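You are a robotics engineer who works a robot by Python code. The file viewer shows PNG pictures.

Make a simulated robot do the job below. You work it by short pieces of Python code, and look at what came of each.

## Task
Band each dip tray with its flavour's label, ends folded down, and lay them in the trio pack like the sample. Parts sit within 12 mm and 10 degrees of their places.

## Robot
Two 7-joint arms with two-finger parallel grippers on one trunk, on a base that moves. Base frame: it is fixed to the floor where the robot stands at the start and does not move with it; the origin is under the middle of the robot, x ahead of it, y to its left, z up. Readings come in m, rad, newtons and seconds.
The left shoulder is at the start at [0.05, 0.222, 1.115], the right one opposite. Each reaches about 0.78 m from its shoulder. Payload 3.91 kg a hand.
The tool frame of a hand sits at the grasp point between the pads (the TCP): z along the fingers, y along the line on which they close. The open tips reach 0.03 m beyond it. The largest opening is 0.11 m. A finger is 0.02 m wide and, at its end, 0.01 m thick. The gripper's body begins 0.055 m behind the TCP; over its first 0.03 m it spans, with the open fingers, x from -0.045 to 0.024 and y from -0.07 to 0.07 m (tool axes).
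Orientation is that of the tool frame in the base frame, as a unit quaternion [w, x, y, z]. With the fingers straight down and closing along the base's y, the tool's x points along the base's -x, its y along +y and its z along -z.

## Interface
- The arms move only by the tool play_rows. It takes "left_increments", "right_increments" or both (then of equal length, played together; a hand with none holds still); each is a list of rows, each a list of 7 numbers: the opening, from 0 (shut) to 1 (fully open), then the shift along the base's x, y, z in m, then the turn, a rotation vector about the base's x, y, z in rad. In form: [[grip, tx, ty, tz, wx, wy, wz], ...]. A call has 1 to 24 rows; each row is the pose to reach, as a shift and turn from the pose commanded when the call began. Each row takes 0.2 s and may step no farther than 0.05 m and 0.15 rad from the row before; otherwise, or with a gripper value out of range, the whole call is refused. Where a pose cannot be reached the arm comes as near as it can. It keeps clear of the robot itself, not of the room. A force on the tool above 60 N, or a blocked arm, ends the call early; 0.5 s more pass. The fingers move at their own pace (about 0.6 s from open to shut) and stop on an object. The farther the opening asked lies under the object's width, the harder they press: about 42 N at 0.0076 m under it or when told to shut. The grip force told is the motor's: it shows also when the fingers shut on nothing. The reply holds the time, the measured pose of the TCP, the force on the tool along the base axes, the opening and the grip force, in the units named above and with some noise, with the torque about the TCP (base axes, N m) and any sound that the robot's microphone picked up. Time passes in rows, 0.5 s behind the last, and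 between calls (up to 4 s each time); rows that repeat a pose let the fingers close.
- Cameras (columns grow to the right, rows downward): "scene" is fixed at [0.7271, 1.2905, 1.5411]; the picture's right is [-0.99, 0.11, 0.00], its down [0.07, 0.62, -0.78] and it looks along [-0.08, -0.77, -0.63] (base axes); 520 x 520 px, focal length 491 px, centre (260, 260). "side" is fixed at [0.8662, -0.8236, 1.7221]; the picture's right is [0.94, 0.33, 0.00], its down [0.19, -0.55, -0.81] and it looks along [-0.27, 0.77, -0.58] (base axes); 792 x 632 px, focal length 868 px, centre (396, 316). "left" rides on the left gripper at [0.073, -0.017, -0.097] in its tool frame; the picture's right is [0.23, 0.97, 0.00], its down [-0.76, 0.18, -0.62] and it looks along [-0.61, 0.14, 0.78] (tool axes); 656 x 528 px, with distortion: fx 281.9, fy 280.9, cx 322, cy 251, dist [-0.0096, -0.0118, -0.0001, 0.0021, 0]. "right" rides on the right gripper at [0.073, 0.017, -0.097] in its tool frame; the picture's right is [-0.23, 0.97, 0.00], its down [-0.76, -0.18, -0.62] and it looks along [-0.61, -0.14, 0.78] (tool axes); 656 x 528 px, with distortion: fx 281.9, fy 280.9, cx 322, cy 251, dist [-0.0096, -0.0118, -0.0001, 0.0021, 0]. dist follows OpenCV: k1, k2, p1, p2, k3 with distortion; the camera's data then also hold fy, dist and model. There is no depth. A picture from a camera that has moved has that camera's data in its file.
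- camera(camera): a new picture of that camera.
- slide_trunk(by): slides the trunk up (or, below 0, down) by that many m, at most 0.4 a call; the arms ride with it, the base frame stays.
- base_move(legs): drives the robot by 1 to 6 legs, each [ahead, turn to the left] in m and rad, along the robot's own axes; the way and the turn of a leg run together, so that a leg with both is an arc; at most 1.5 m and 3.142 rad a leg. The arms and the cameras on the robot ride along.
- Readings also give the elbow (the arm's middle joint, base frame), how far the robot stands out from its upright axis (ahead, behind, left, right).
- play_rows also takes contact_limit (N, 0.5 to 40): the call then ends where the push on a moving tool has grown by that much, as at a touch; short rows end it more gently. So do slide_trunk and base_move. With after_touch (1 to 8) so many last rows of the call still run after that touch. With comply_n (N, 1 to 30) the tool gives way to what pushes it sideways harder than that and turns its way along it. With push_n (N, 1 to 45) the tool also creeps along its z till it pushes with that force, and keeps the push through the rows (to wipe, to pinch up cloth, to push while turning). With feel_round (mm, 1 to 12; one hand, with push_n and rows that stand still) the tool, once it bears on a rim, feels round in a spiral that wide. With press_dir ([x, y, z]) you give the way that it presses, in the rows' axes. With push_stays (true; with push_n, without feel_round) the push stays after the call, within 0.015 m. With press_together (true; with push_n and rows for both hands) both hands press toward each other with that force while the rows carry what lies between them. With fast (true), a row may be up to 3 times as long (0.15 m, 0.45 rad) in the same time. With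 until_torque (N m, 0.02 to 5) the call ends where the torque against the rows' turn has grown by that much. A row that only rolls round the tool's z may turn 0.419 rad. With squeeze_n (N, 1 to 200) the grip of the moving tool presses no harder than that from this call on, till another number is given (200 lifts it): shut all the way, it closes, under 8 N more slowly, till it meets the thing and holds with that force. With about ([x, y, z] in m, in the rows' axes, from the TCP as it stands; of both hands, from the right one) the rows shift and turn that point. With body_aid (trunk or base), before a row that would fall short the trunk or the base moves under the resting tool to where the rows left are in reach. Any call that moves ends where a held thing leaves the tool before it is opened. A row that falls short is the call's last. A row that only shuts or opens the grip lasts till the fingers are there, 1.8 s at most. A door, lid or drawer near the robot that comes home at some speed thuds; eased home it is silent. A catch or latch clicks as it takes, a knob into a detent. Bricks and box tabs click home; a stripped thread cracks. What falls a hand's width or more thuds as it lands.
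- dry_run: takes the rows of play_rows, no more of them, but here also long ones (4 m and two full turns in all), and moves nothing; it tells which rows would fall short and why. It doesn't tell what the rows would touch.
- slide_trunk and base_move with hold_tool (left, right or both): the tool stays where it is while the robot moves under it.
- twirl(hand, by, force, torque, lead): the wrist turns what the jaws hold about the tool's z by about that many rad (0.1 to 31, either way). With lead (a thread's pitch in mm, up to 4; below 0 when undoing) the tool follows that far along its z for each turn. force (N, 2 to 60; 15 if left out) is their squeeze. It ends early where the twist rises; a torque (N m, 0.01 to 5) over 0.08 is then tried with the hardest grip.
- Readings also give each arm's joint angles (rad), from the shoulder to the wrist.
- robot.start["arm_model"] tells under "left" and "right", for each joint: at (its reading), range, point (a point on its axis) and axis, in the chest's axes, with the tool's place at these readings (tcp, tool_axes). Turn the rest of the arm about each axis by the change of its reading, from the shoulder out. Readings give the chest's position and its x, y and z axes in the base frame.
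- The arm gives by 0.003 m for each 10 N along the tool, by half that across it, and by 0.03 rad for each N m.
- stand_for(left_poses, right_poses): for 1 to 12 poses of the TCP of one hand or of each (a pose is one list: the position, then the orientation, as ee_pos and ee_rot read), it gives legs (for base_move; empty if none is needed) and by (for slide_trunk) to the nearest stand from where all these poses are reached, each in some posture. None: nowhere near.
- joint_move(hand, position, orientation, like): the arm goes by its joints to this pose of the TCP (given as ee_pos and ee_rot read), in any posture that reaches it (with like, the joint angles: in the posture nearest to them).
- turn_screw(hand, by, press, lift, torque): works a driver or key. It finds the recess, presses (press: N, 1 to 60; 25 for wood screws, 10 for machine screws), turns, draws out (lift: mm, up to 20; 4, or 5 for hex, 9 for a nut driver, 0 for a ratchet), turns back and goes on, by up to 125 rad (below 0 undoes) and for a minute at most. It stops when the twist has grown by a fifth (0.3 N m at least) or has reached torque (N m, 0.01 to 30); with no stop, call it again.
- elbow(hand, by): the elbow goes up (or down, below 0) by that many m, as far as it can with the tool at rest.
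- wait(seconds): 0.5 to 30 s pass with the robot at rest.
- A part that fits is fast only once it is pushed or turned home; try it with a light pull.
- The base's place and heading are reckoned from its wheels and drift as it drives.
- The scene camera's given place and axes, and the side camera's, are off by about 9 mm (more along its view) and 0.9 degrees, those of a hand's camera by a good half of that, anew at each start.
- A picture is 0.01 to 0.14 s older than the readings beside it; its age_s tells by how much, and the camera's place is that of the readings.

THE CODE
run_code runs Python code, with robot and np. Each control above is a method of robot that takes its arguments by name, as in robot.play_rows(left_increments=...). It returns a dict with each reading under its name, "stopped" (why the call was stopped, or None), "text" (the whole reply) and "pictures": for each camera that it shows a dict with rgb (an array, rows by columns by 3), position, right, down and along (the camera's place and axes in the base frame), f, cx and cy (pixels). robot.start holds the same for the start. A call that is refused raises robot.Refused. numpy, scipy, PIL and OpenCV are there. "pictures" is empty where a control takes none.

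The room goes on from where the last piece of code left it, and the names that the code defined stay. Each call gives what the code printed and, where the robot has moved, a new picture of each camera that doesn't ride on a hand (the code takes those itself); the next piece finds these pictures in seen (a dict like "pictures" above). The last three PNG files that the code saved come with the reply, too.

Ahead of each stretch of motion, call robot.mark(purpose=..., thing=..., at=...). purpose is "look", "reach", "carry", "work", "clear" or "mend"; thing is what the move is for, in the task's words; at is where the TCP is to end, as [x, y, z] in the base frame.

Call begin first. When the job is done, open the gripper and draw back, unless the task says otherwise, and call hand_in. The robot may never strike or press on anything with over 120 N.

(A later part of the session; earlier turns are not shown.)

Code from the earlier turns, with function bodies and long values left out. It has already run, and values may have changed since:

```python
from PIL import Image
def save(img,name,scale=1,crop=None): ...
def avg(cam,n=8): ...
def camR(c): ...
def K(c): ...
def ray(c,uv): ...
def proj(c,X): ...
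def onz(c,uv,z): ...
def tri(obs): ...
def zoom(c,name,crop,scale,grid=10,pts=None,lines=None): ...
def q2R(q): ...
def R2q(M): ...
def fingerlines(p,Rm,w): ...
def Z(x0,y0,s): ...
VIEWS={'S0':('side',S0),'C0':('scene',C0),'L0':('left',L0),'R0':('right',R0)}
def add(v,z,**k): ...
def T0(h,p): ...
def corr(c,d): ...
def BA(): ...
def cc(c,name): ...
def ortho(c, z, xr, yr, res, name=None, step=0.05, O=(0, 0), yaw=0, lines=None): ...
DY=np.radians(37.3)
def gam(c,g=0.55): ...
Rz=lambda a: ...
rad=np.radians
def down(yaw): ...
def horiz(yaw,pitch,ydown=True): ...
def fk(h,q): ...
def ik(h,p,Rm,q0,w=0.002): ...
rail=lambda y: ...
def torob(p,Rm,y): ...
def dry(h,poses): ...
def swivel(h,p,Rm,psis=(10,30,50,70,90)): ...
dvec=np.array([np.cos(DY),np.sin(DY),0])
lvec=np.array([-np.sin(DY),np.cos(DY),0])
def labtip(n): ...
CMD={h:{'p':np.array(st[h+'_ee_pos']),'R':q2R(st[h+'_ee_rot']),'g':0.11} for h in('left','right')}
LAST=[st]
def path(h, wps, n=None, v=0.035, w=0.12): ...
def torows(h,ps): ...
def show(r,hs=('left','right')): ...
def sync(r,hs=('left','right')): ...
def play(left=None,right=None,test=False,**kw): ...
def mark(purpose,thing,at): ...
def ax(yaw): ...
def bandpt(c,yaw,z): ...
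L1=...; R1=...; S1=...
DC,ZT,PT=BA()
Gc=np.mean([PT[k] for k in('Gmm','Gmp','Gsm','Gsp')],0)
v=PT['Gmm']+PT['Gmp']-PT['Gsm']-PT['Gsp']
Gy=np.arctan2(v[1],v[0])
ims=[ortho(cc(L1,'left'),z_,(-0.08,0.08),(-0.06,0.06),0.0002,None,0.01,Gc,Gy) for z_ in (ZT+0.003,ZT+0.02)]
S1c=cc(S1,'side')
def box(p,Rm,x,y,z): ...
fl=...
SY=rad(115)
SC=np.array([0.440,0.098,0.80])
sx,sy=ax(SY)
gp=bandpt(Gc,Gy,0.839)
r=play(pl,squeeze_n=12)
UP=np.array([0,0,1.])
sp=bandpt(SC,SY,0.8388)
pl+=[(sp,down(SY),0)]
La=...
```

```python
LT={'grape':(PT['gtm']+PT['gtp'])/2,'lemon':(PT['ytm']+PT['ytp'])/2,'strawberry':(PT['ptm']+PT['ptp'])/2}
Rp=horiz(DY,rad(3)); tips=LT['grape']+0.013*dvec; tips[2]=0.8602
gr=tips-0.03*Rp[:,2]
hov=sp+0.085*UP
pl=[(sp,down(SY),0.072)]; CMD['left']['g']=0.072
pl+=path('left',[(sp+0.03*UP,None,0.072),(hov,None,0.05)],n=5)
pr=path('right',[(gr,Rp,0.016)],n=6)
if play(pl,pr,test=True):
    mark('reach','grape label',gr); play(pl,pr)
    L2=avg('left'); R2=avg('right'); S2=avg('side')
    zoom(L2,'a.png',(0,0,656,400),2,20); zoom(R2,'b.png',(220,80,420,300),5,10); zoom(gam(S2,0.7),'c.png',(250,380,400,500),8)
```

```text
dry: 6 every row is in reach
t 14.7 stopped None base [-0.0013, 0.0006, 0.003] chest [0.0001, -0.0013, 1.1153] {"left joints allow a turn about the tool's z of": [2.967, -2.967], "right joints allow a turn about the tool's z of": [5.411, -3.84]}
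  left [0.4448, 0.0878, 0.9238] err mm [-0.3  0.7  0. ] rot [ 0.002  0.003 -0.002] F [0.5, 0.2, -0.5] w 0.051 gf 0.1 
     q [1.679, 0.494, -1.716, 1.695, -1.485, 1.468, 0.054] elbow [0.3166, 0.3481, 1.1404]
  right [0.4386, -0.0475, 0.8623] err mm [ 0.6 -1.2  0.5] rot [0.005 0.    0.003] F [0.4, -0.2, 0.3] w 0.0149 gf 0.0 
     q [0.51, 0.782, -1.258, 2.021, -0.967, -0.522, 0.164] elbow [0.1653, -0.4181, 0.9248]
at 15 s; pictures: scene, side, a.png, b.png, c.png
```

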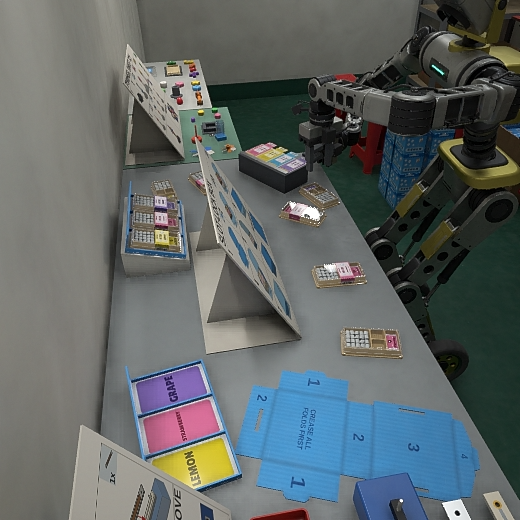

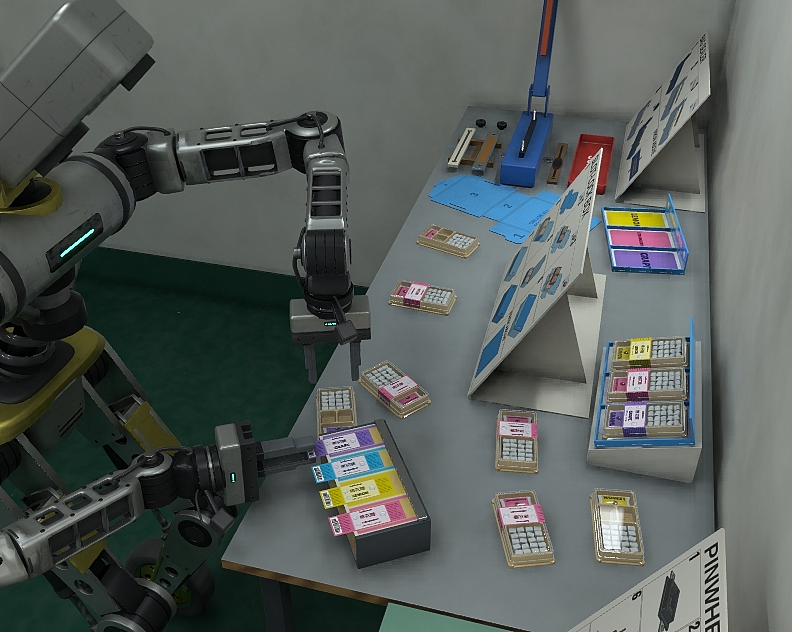

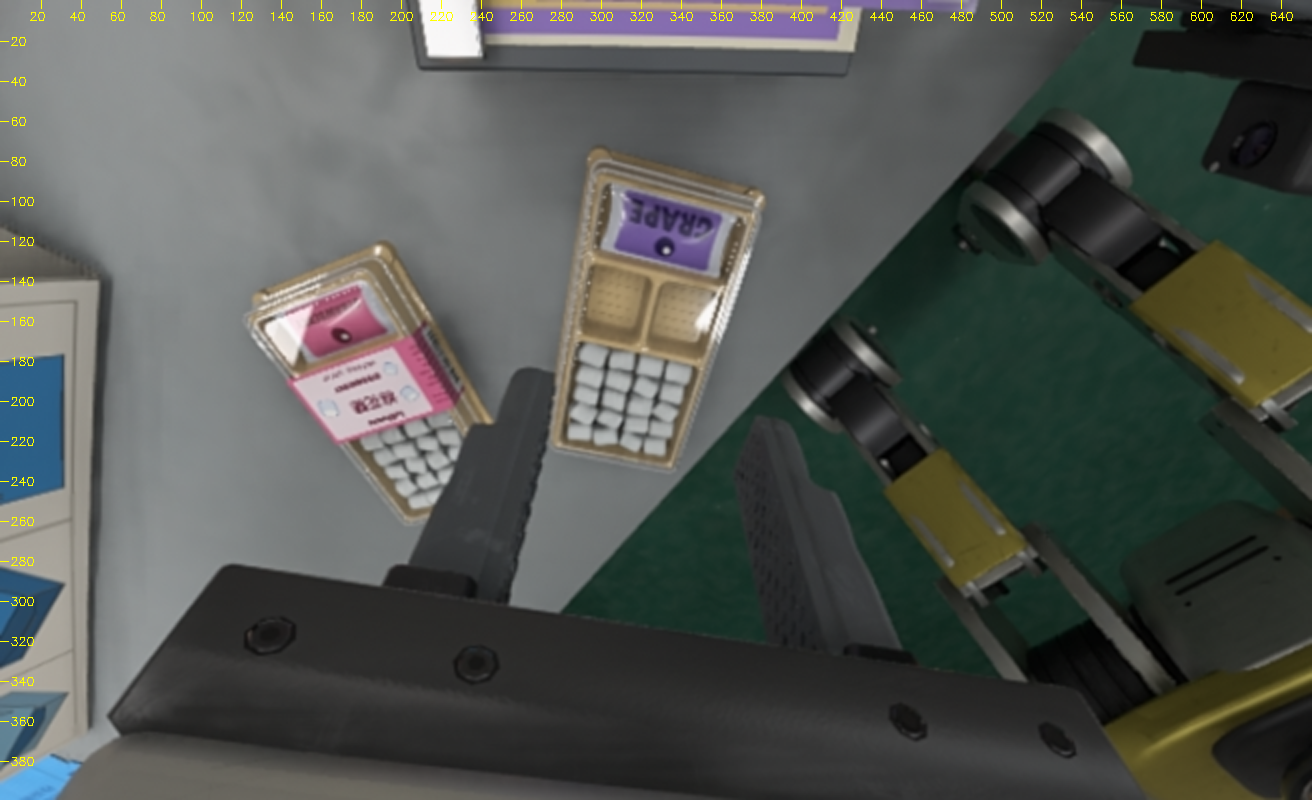

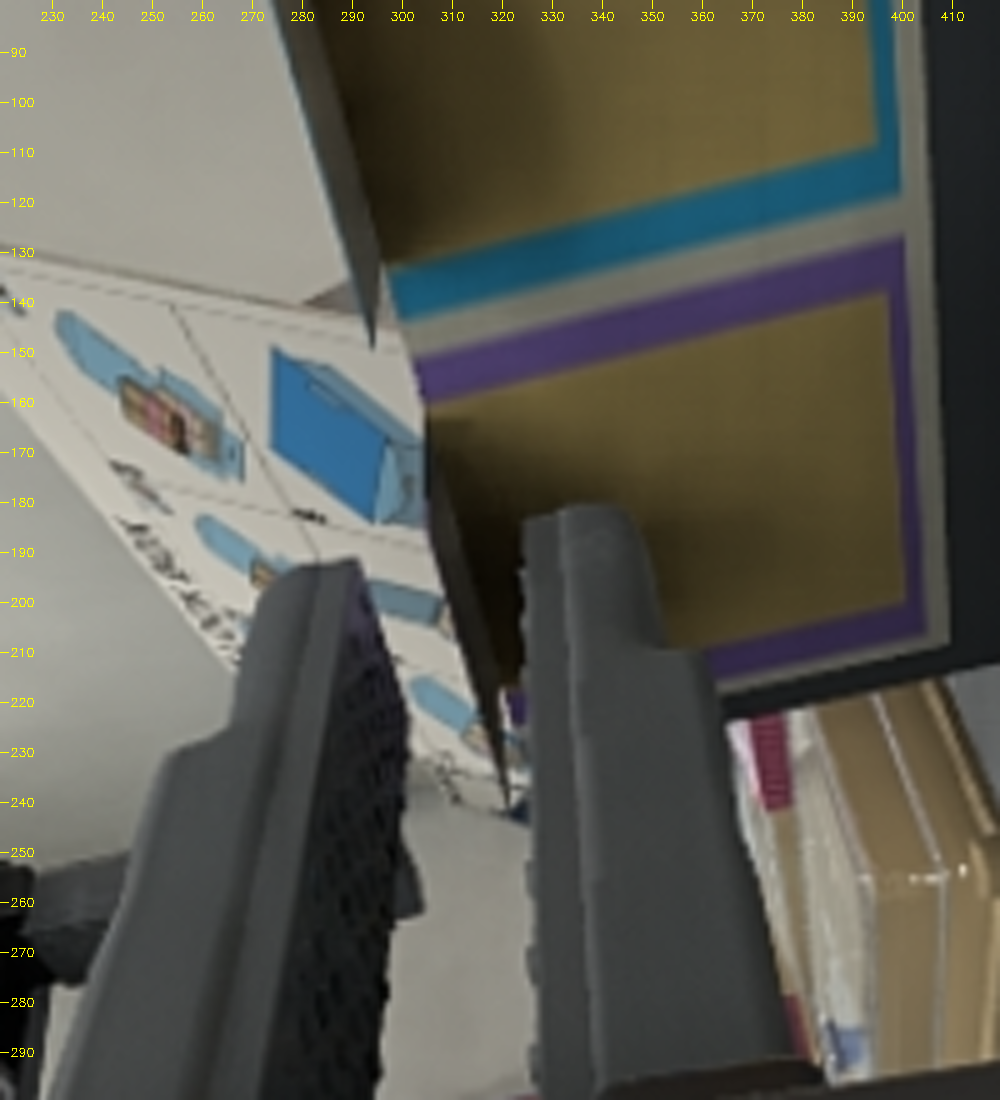

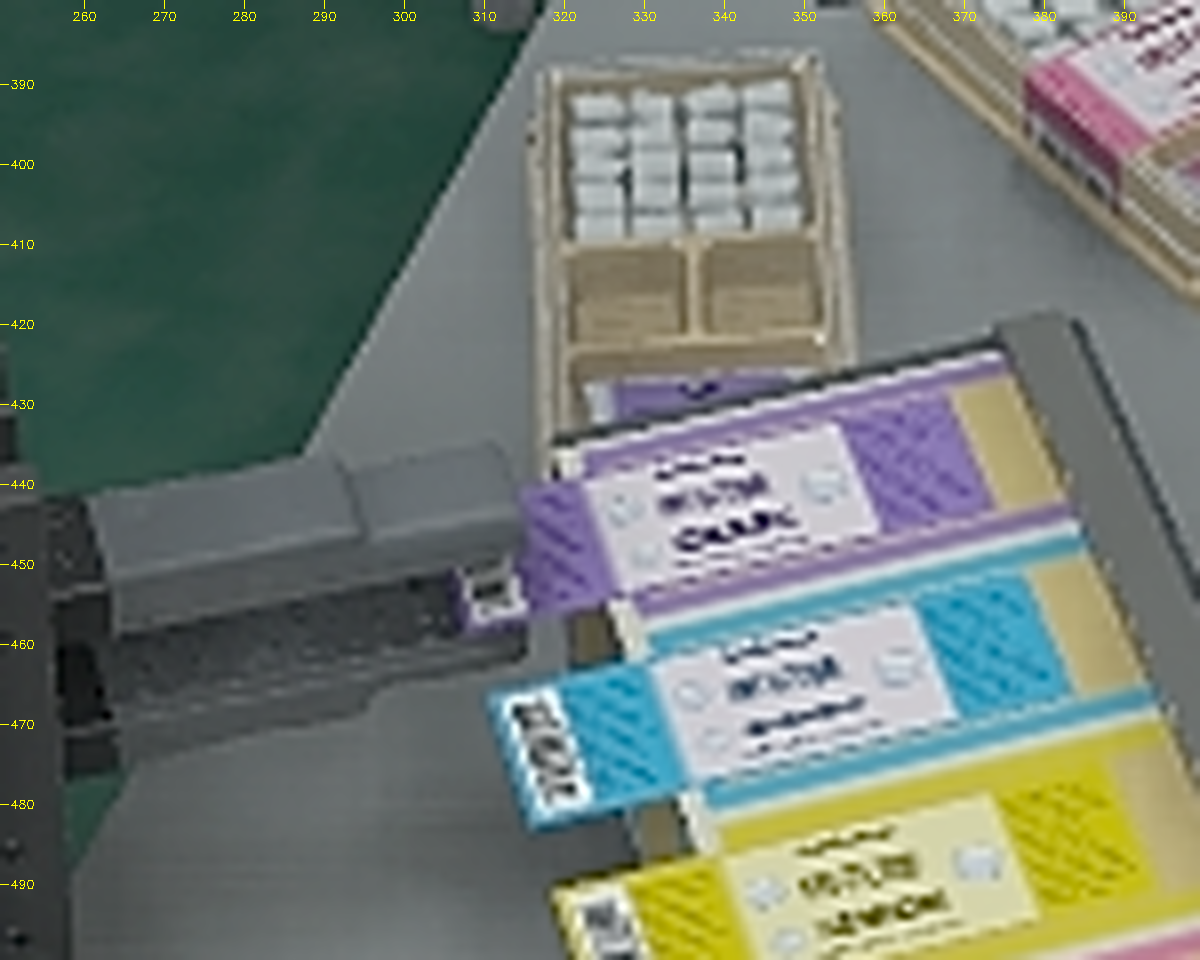

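```python
mark('reach','grape label',gr)
play(right=[(gr,Rp,0)])
Ra_=avg('right',3); zoom(Ra_,'a.png',(220,80,420,300),4,10)
pe=gr+0.015*UP-0.004*dvec
mark('work','grape label',pe)
play(right=path('right',[(pe,Rp,0)],n=4),contact_limit=12)
Rb_=avg('right',3); zoom(Rb_,'b.png',(220,60,420,280),4,10); S3=avg('side',4); zoom(gam(S3,0.7),'c.png',(250,380,400,500),8)
```

```text
t 15.3 stopped None base [-0.0013, 0.0006, 0.003] chest [0.0001, -0.0013, 1.1153] {'left_mean force': [-0.05, 0.01, 0.07], 'right_mean force': [0.01, -0.1, -0.1], "right joints allow a turn about the tool's z of": [5.411, -3.84]}
  right [0.4385, -0.0475, 0.8623] err mm [ 0.5 -1.2  0.5] rot [0.005 0.    0.003] F [0.0, -0.1, -0.4] w 0.0 gf 37.7 
     q [0.51, 0.782, -1.258, 2.021, -0.967, -0.522, 0.164] elbow [0.1653, -0.4181, 0.9248]
t 16.5 stopped None base [-0.0013, 0.0006, 0.003] chest [0.0001, -0.0013, 1.1153] {"right joints allow a turn about the tool's z of": [5.411, -3.84]}
  right [0.4343, -0.0494, 0.8762] err mm [-0.5 -0.7 -0.6] rot [ 0.003 -0.001  0.003] F [-0.1, 0.0, 0.2] w 0.0 gf 38.4 
     q [0.538, 0.812, -1.267, 2.075, -0.894, -0.543, 0.113] elbow [0.1677, -0.4258, 0.9302]
at 16 s; pictures: scene, side, a.png, b.png, c.png
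```

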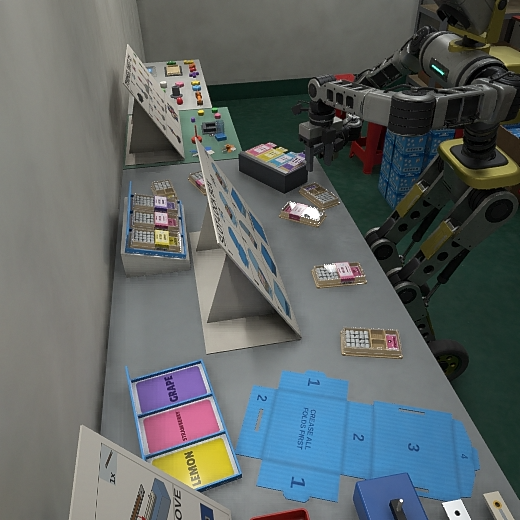

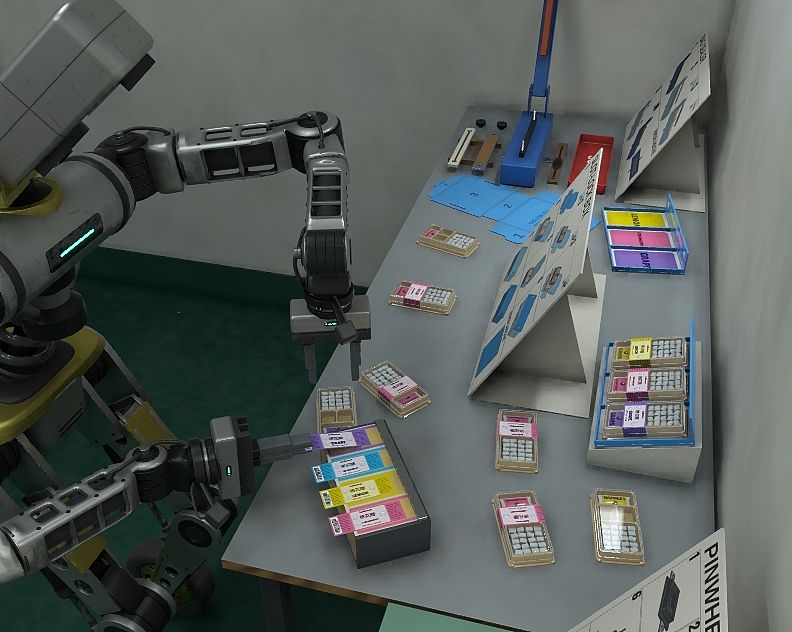

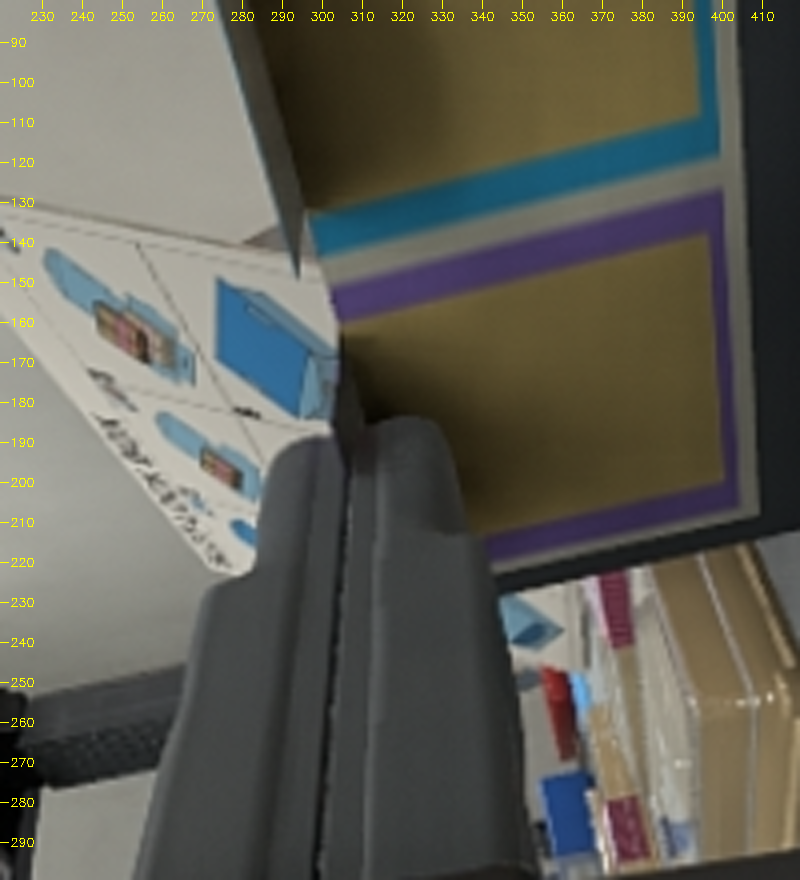

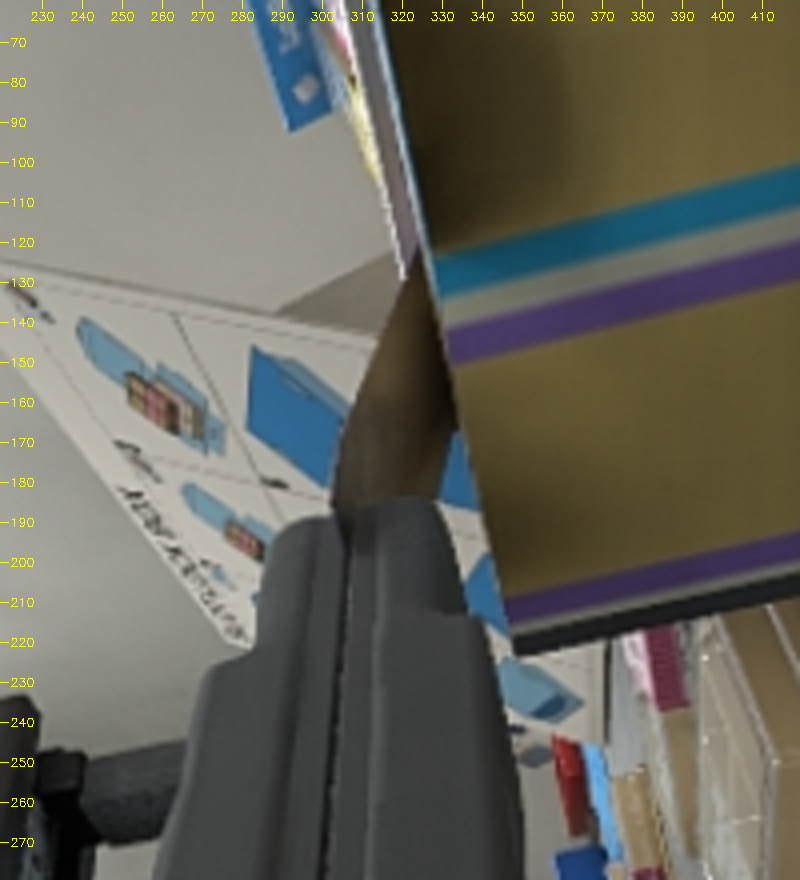

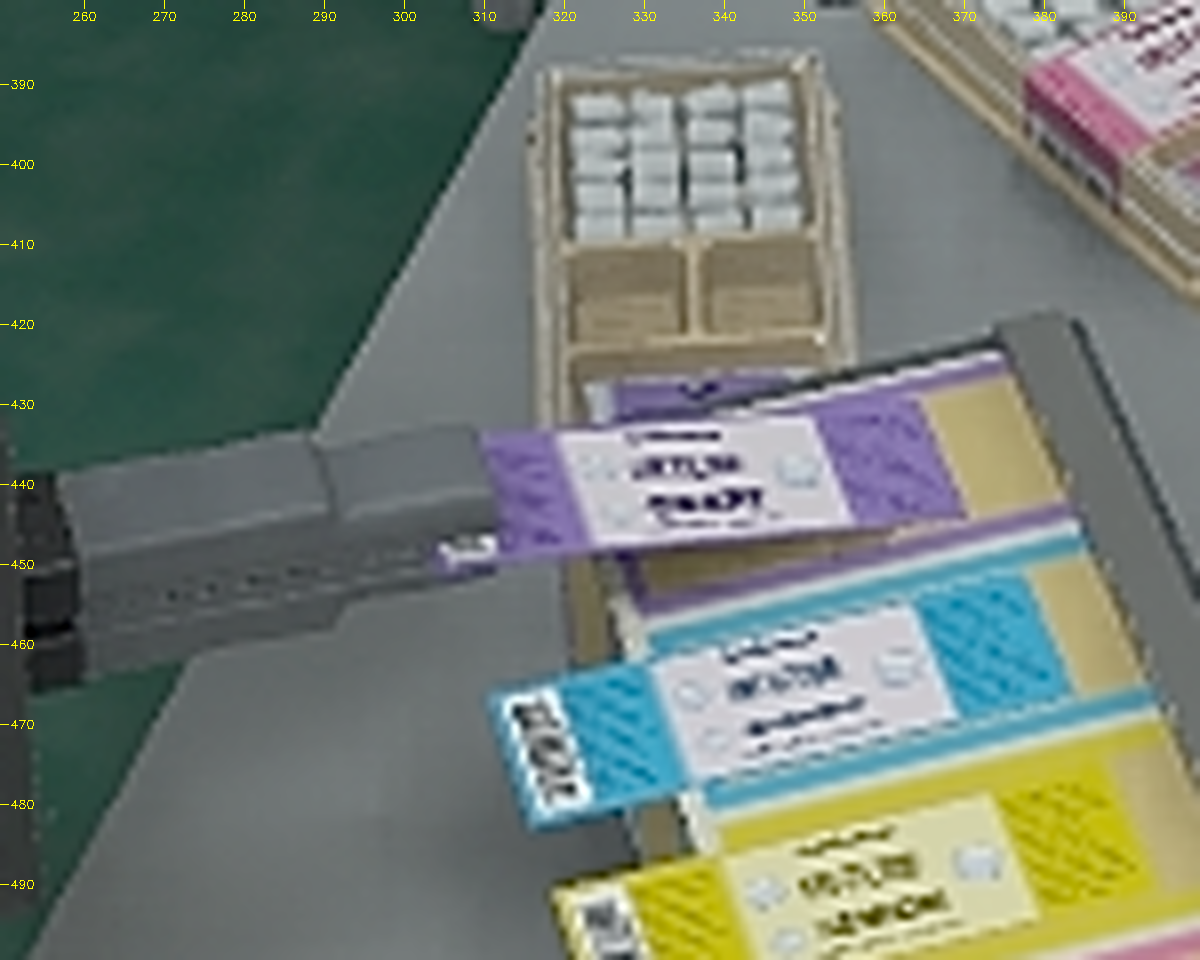

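```python
Rm1=horiz(rad(33),rad(0)); p1=gr+0.038*UP-0.02*dvec+0.02*lvec
mark('carry','grape label',p1)
play(right=path('right',[(pe+0.015*UP-0.008*dvec,horiz(DY,0),0),(p1,Rm1,0)],n=4))
R3=avg('right',4); S3=avg('side',4); L3=avg('left',4)
zoom(R3,'a.png',(250,60,450,280),5,10); zoom(gam(S3,0.7),'b.png',(240,360,390,480),8); zoom(L3,'c.png',(0,0,656,400),2,20)
```

```text
t 17.7 stopped None base [-0.0013, 0.0006, 0.003] chest [0.0001, -0.0013, 1.1154] {"right joints allow a turn about the tool's z of": [5.061, -3.665]}
  right [0.4098, -0.0424, 0.8984] err mm [-0.2  0.1 -1.4] rot [ 0.001 -0.002 -0.   ] F [0.1, -0.5, 0.3] w 0.0 gf 37.6 
     q [0.497, 0.789, -1.29, 2.189, -0.915, -0.723, 0.033] elbow [0.1626, -0.417, 0.9211]
at 18 s; pictures: scene, side, a.png, b.png, c.png
```

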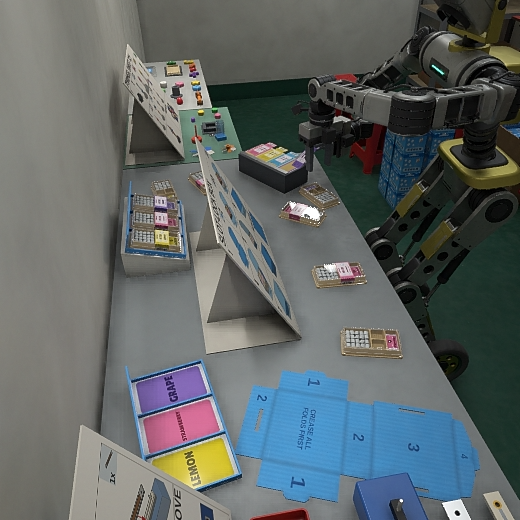

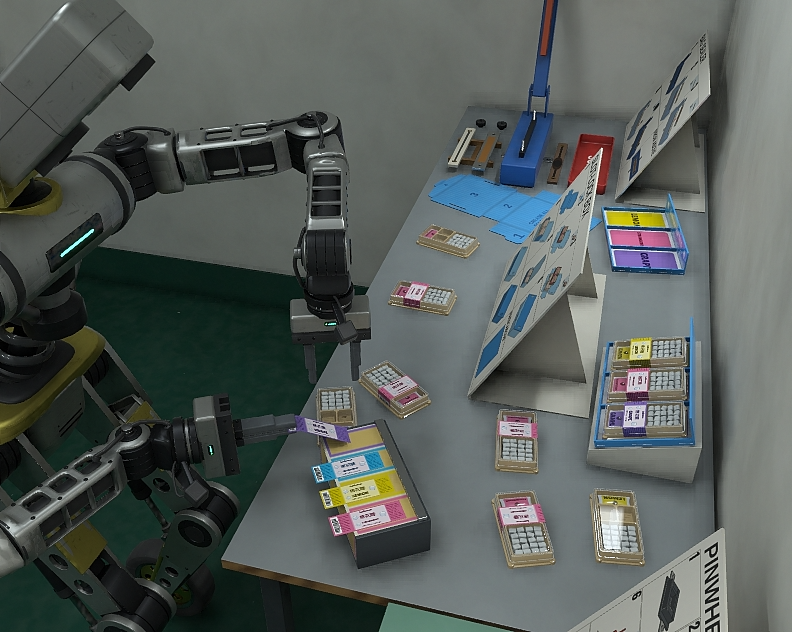

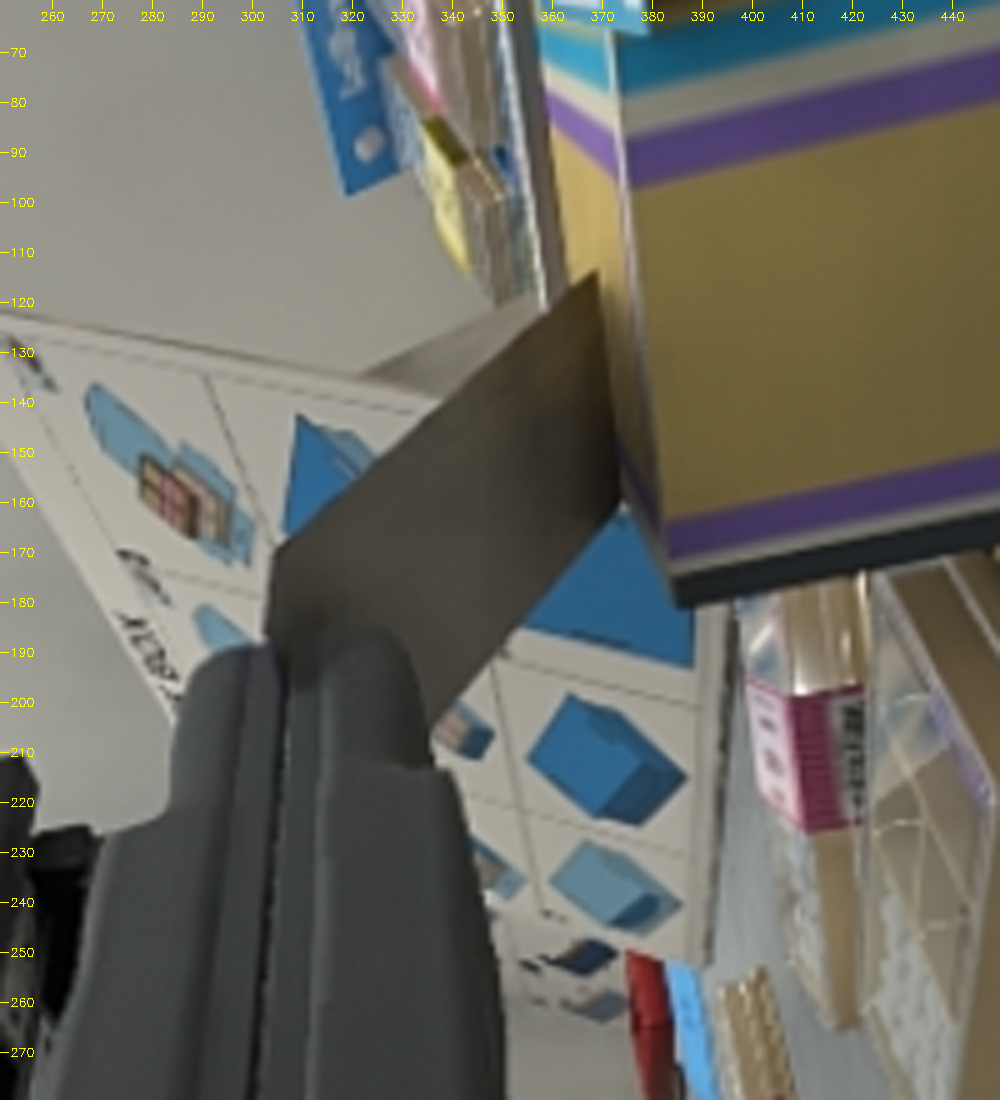

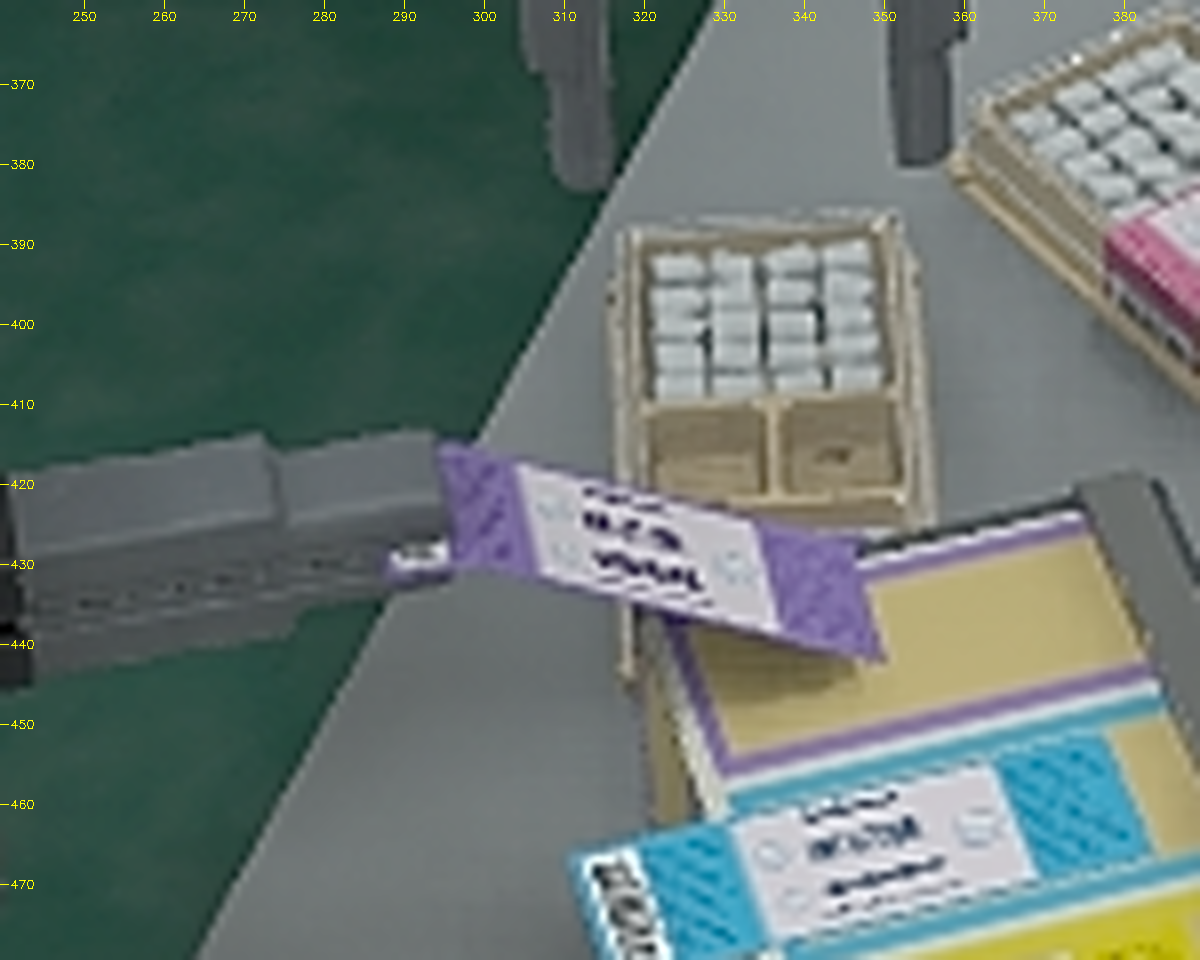

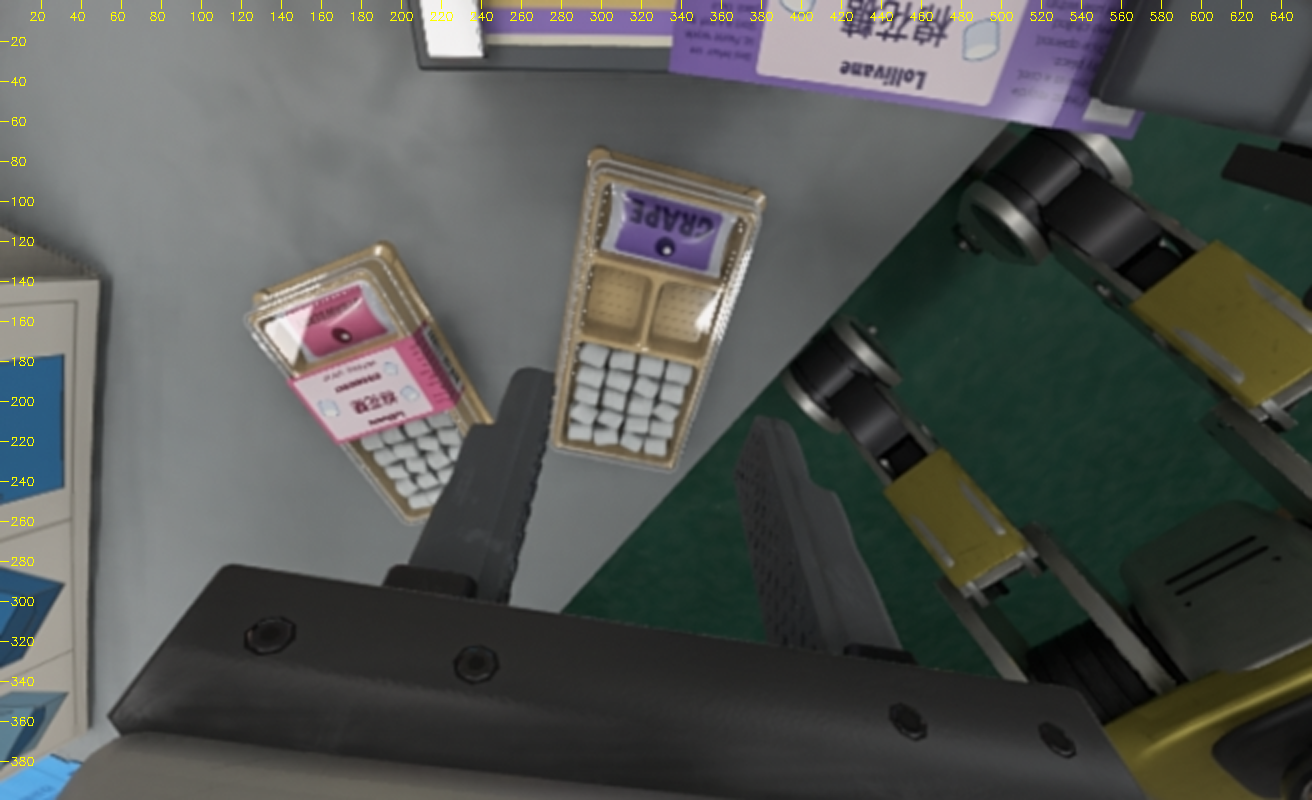

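```python
r=LAST[0]; pR=np.array(r['right_ee_pos']); RR=q2R(r['right_ee_rot'])
S3c,R3c,L3c=cc(S3,'side'),cc(R3,'right'),cc(L3,'left')
zs=Z(240,360,8); zr=Z(250,60,5); zl=Z(0,0,2)
for nm,o in {'rear-':[(S3c,zs(886,664)),(R3c,zr(597,270))],'rear+':[(S3c,zs(858,541)),(R3c,zr(621,502)),(L3c,zl(669,73))],'tip+':[(L3c,zl(1135,138))]}.items():
    X,e=tri(o) if len(o)>1 else (onz(o[0][0],o[0][1],pR[2])[0],None); print(nm,X,RR.T@(X-pR),e)
print('tip-',RR.T@(onz(S3c,zs(390,586),pR[2])[0]-pR))
ims=[ortho(c,0.8195,(-0.08,0.08),(-0.06,0.06),0.0002,None,0.01,SC,SY) for c in (cc(L2,'left'),cc(S2,'side'))]
Image.fromarray(np.hstack(ims)).save('a.png')
Rs=horiz(SY-np.pi/2,0)
def layp(th,dz=0,C=None):
    # TCP of the right hand when the middle panel's far fold lies at the tray's far edge and the panel stands at th
    far=bandpt(SC,SY,0.8208)-0.0285*sy
    return far+sy*(0.057*np.cos(th)+0.007+0.03)+UP*(0.057*np.sin(th)+dz)
hp=layp(rad(28),0.025)
pr=path('right',[(p1+0.035*lvec-0.006*dvec+0.004*UP,horiz(rad(30),0),0),(hp+0.006*UP-0.015*sx,Rs,0),(hp,Rs,0)],n=8)
pl=path('left',[(hov+0.02*UP,None,0.0)],n=4)
print(hp); play(pl,pr+[(layp(0),Rs,0),(layp(0)+0.04*sy,Rs,0)],test=True)
```

```text
rear- [ 0.5053 -0.0007  0.8602] [0.017  0.0384 0.1028] [array([0. , 0.1]), array([-0.1,  0.1])]
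rear+ [0.4877 0.0274 0.8603] [-0.0162  0.0383  0.1033] [array([-0.7, -0.3]), array([0.7, 2.3]), array([-2.9, -5.7])]
tip+ [ 0.4123 -0.0197  0.8984] [-0.0177  0.      0.0144] None
tip- [0.0165 0.     0.0178]
[0.3918 0.0623 0.8726]
dry: 10 every row is in reach
at 18 s; pictures: scene, side, a.png
```

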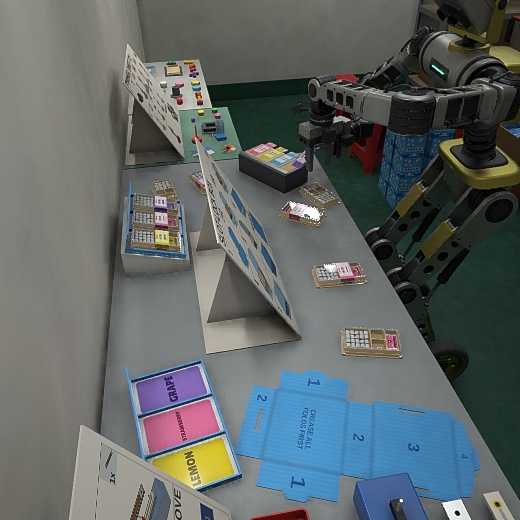

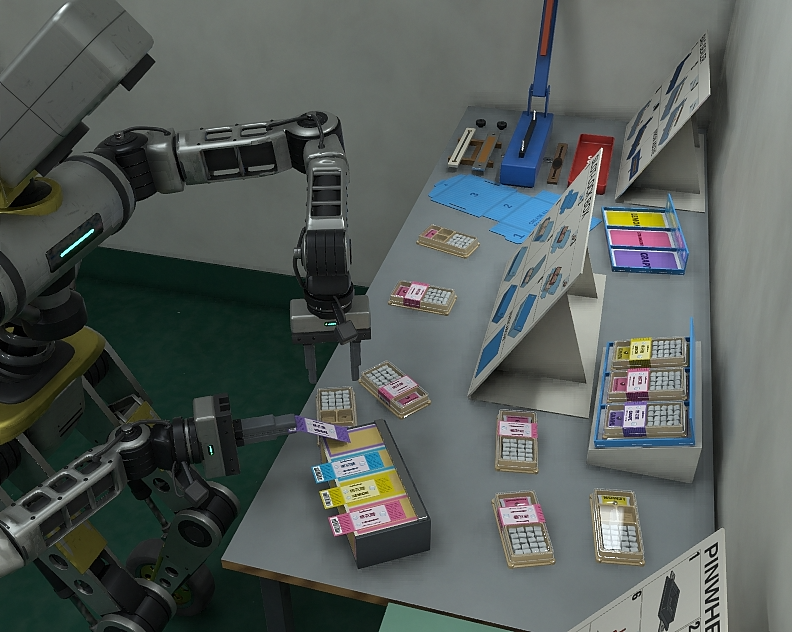

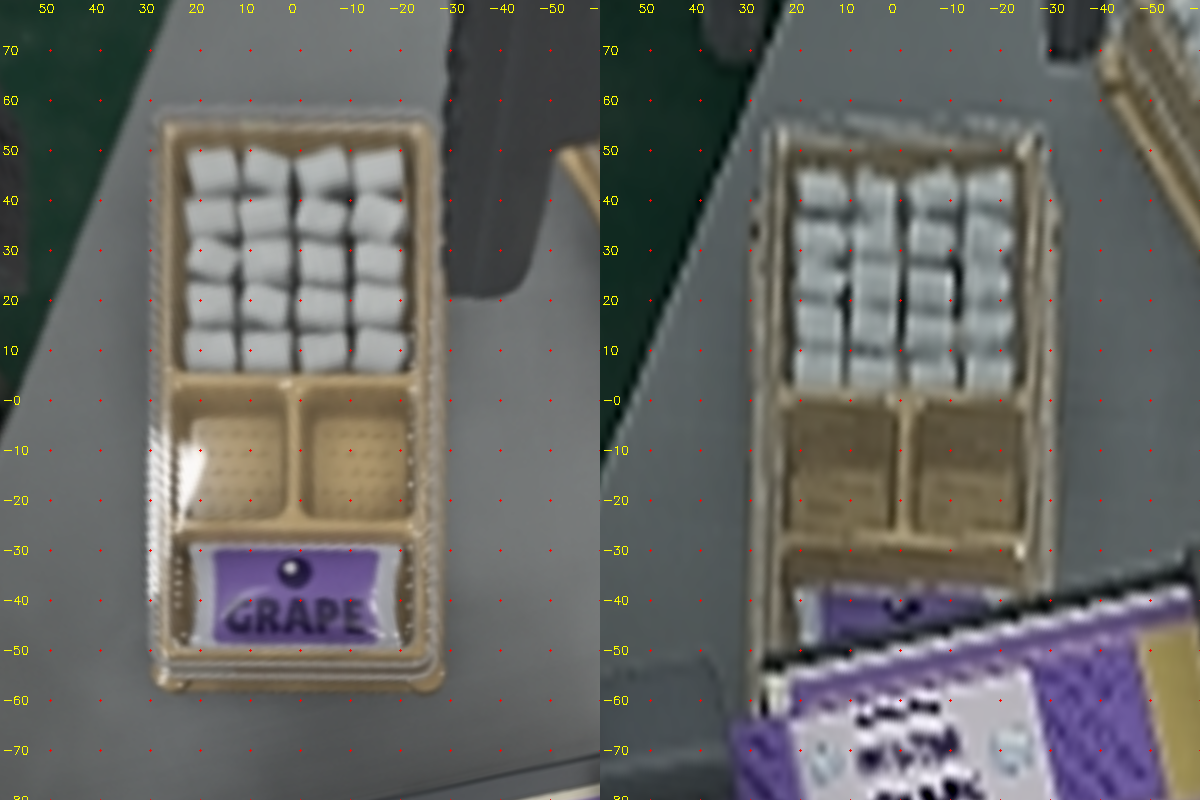

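```python
hp=layp(rad(35),0); hp[2]=0.91
pr=path('right',[(p1+0.03*lvec+0.012*UP,horiz(rad(31),0),0),(hp,Rs,0)],n=8)
hov2=hov+0.05*UP
pl=path('left',[(hov2,None,0.0)],n=4)
mark('carry','grape label',hp); play(pl,pr)
R4=avg('right',4); S4=avg('side',4); L4=avg('left',4)
zoom(R4,'a.png',(270,60,530,300),4,10); zoom(gam(S4,0.7),'b.png',(240,340,390,460),8); zoom(L4,'c.png',(150,0,550,300),3,20)
```

```text
t 19.8 stopped None base [-0.0013, 0.0006, 0.003] chest [0.0001, -0.0014, 1.1153] {"left joints allow a turn about the tool's z of": [2.967, -2.967], "right joints allow a turn about the tool's z of": [1.571, -4.014]}
  left [0.4453, 0.0875, 0.9729] err mm [ 0.2  0.4 -0.9] rot [ 0.001  0.002 -0.002] F [0.1, 0.0, 0.2] w 0.0212 gf 0.1 
     q [1.758, 0.496, -1.656, 1.682, -1.407, 1.559, 0.045] elbow [0.317, 0.3455, 1.1631]
  right [0.3962, 0.0639, 0.9095] err mm [ 1.1  0.1 -0.5] rot [-0.    -0.003  0.006] F [0.0, -0.3, -0.4] w 0.0 gf 38.5 
     q [0.487, 0.328, -1.37, 2.051, -0.888, -1.058, -0.258] elbow [0.1871, -0.2994, 0.8615]
at 20 s; pictures: scene, side, a.png, b.png, c.png
```

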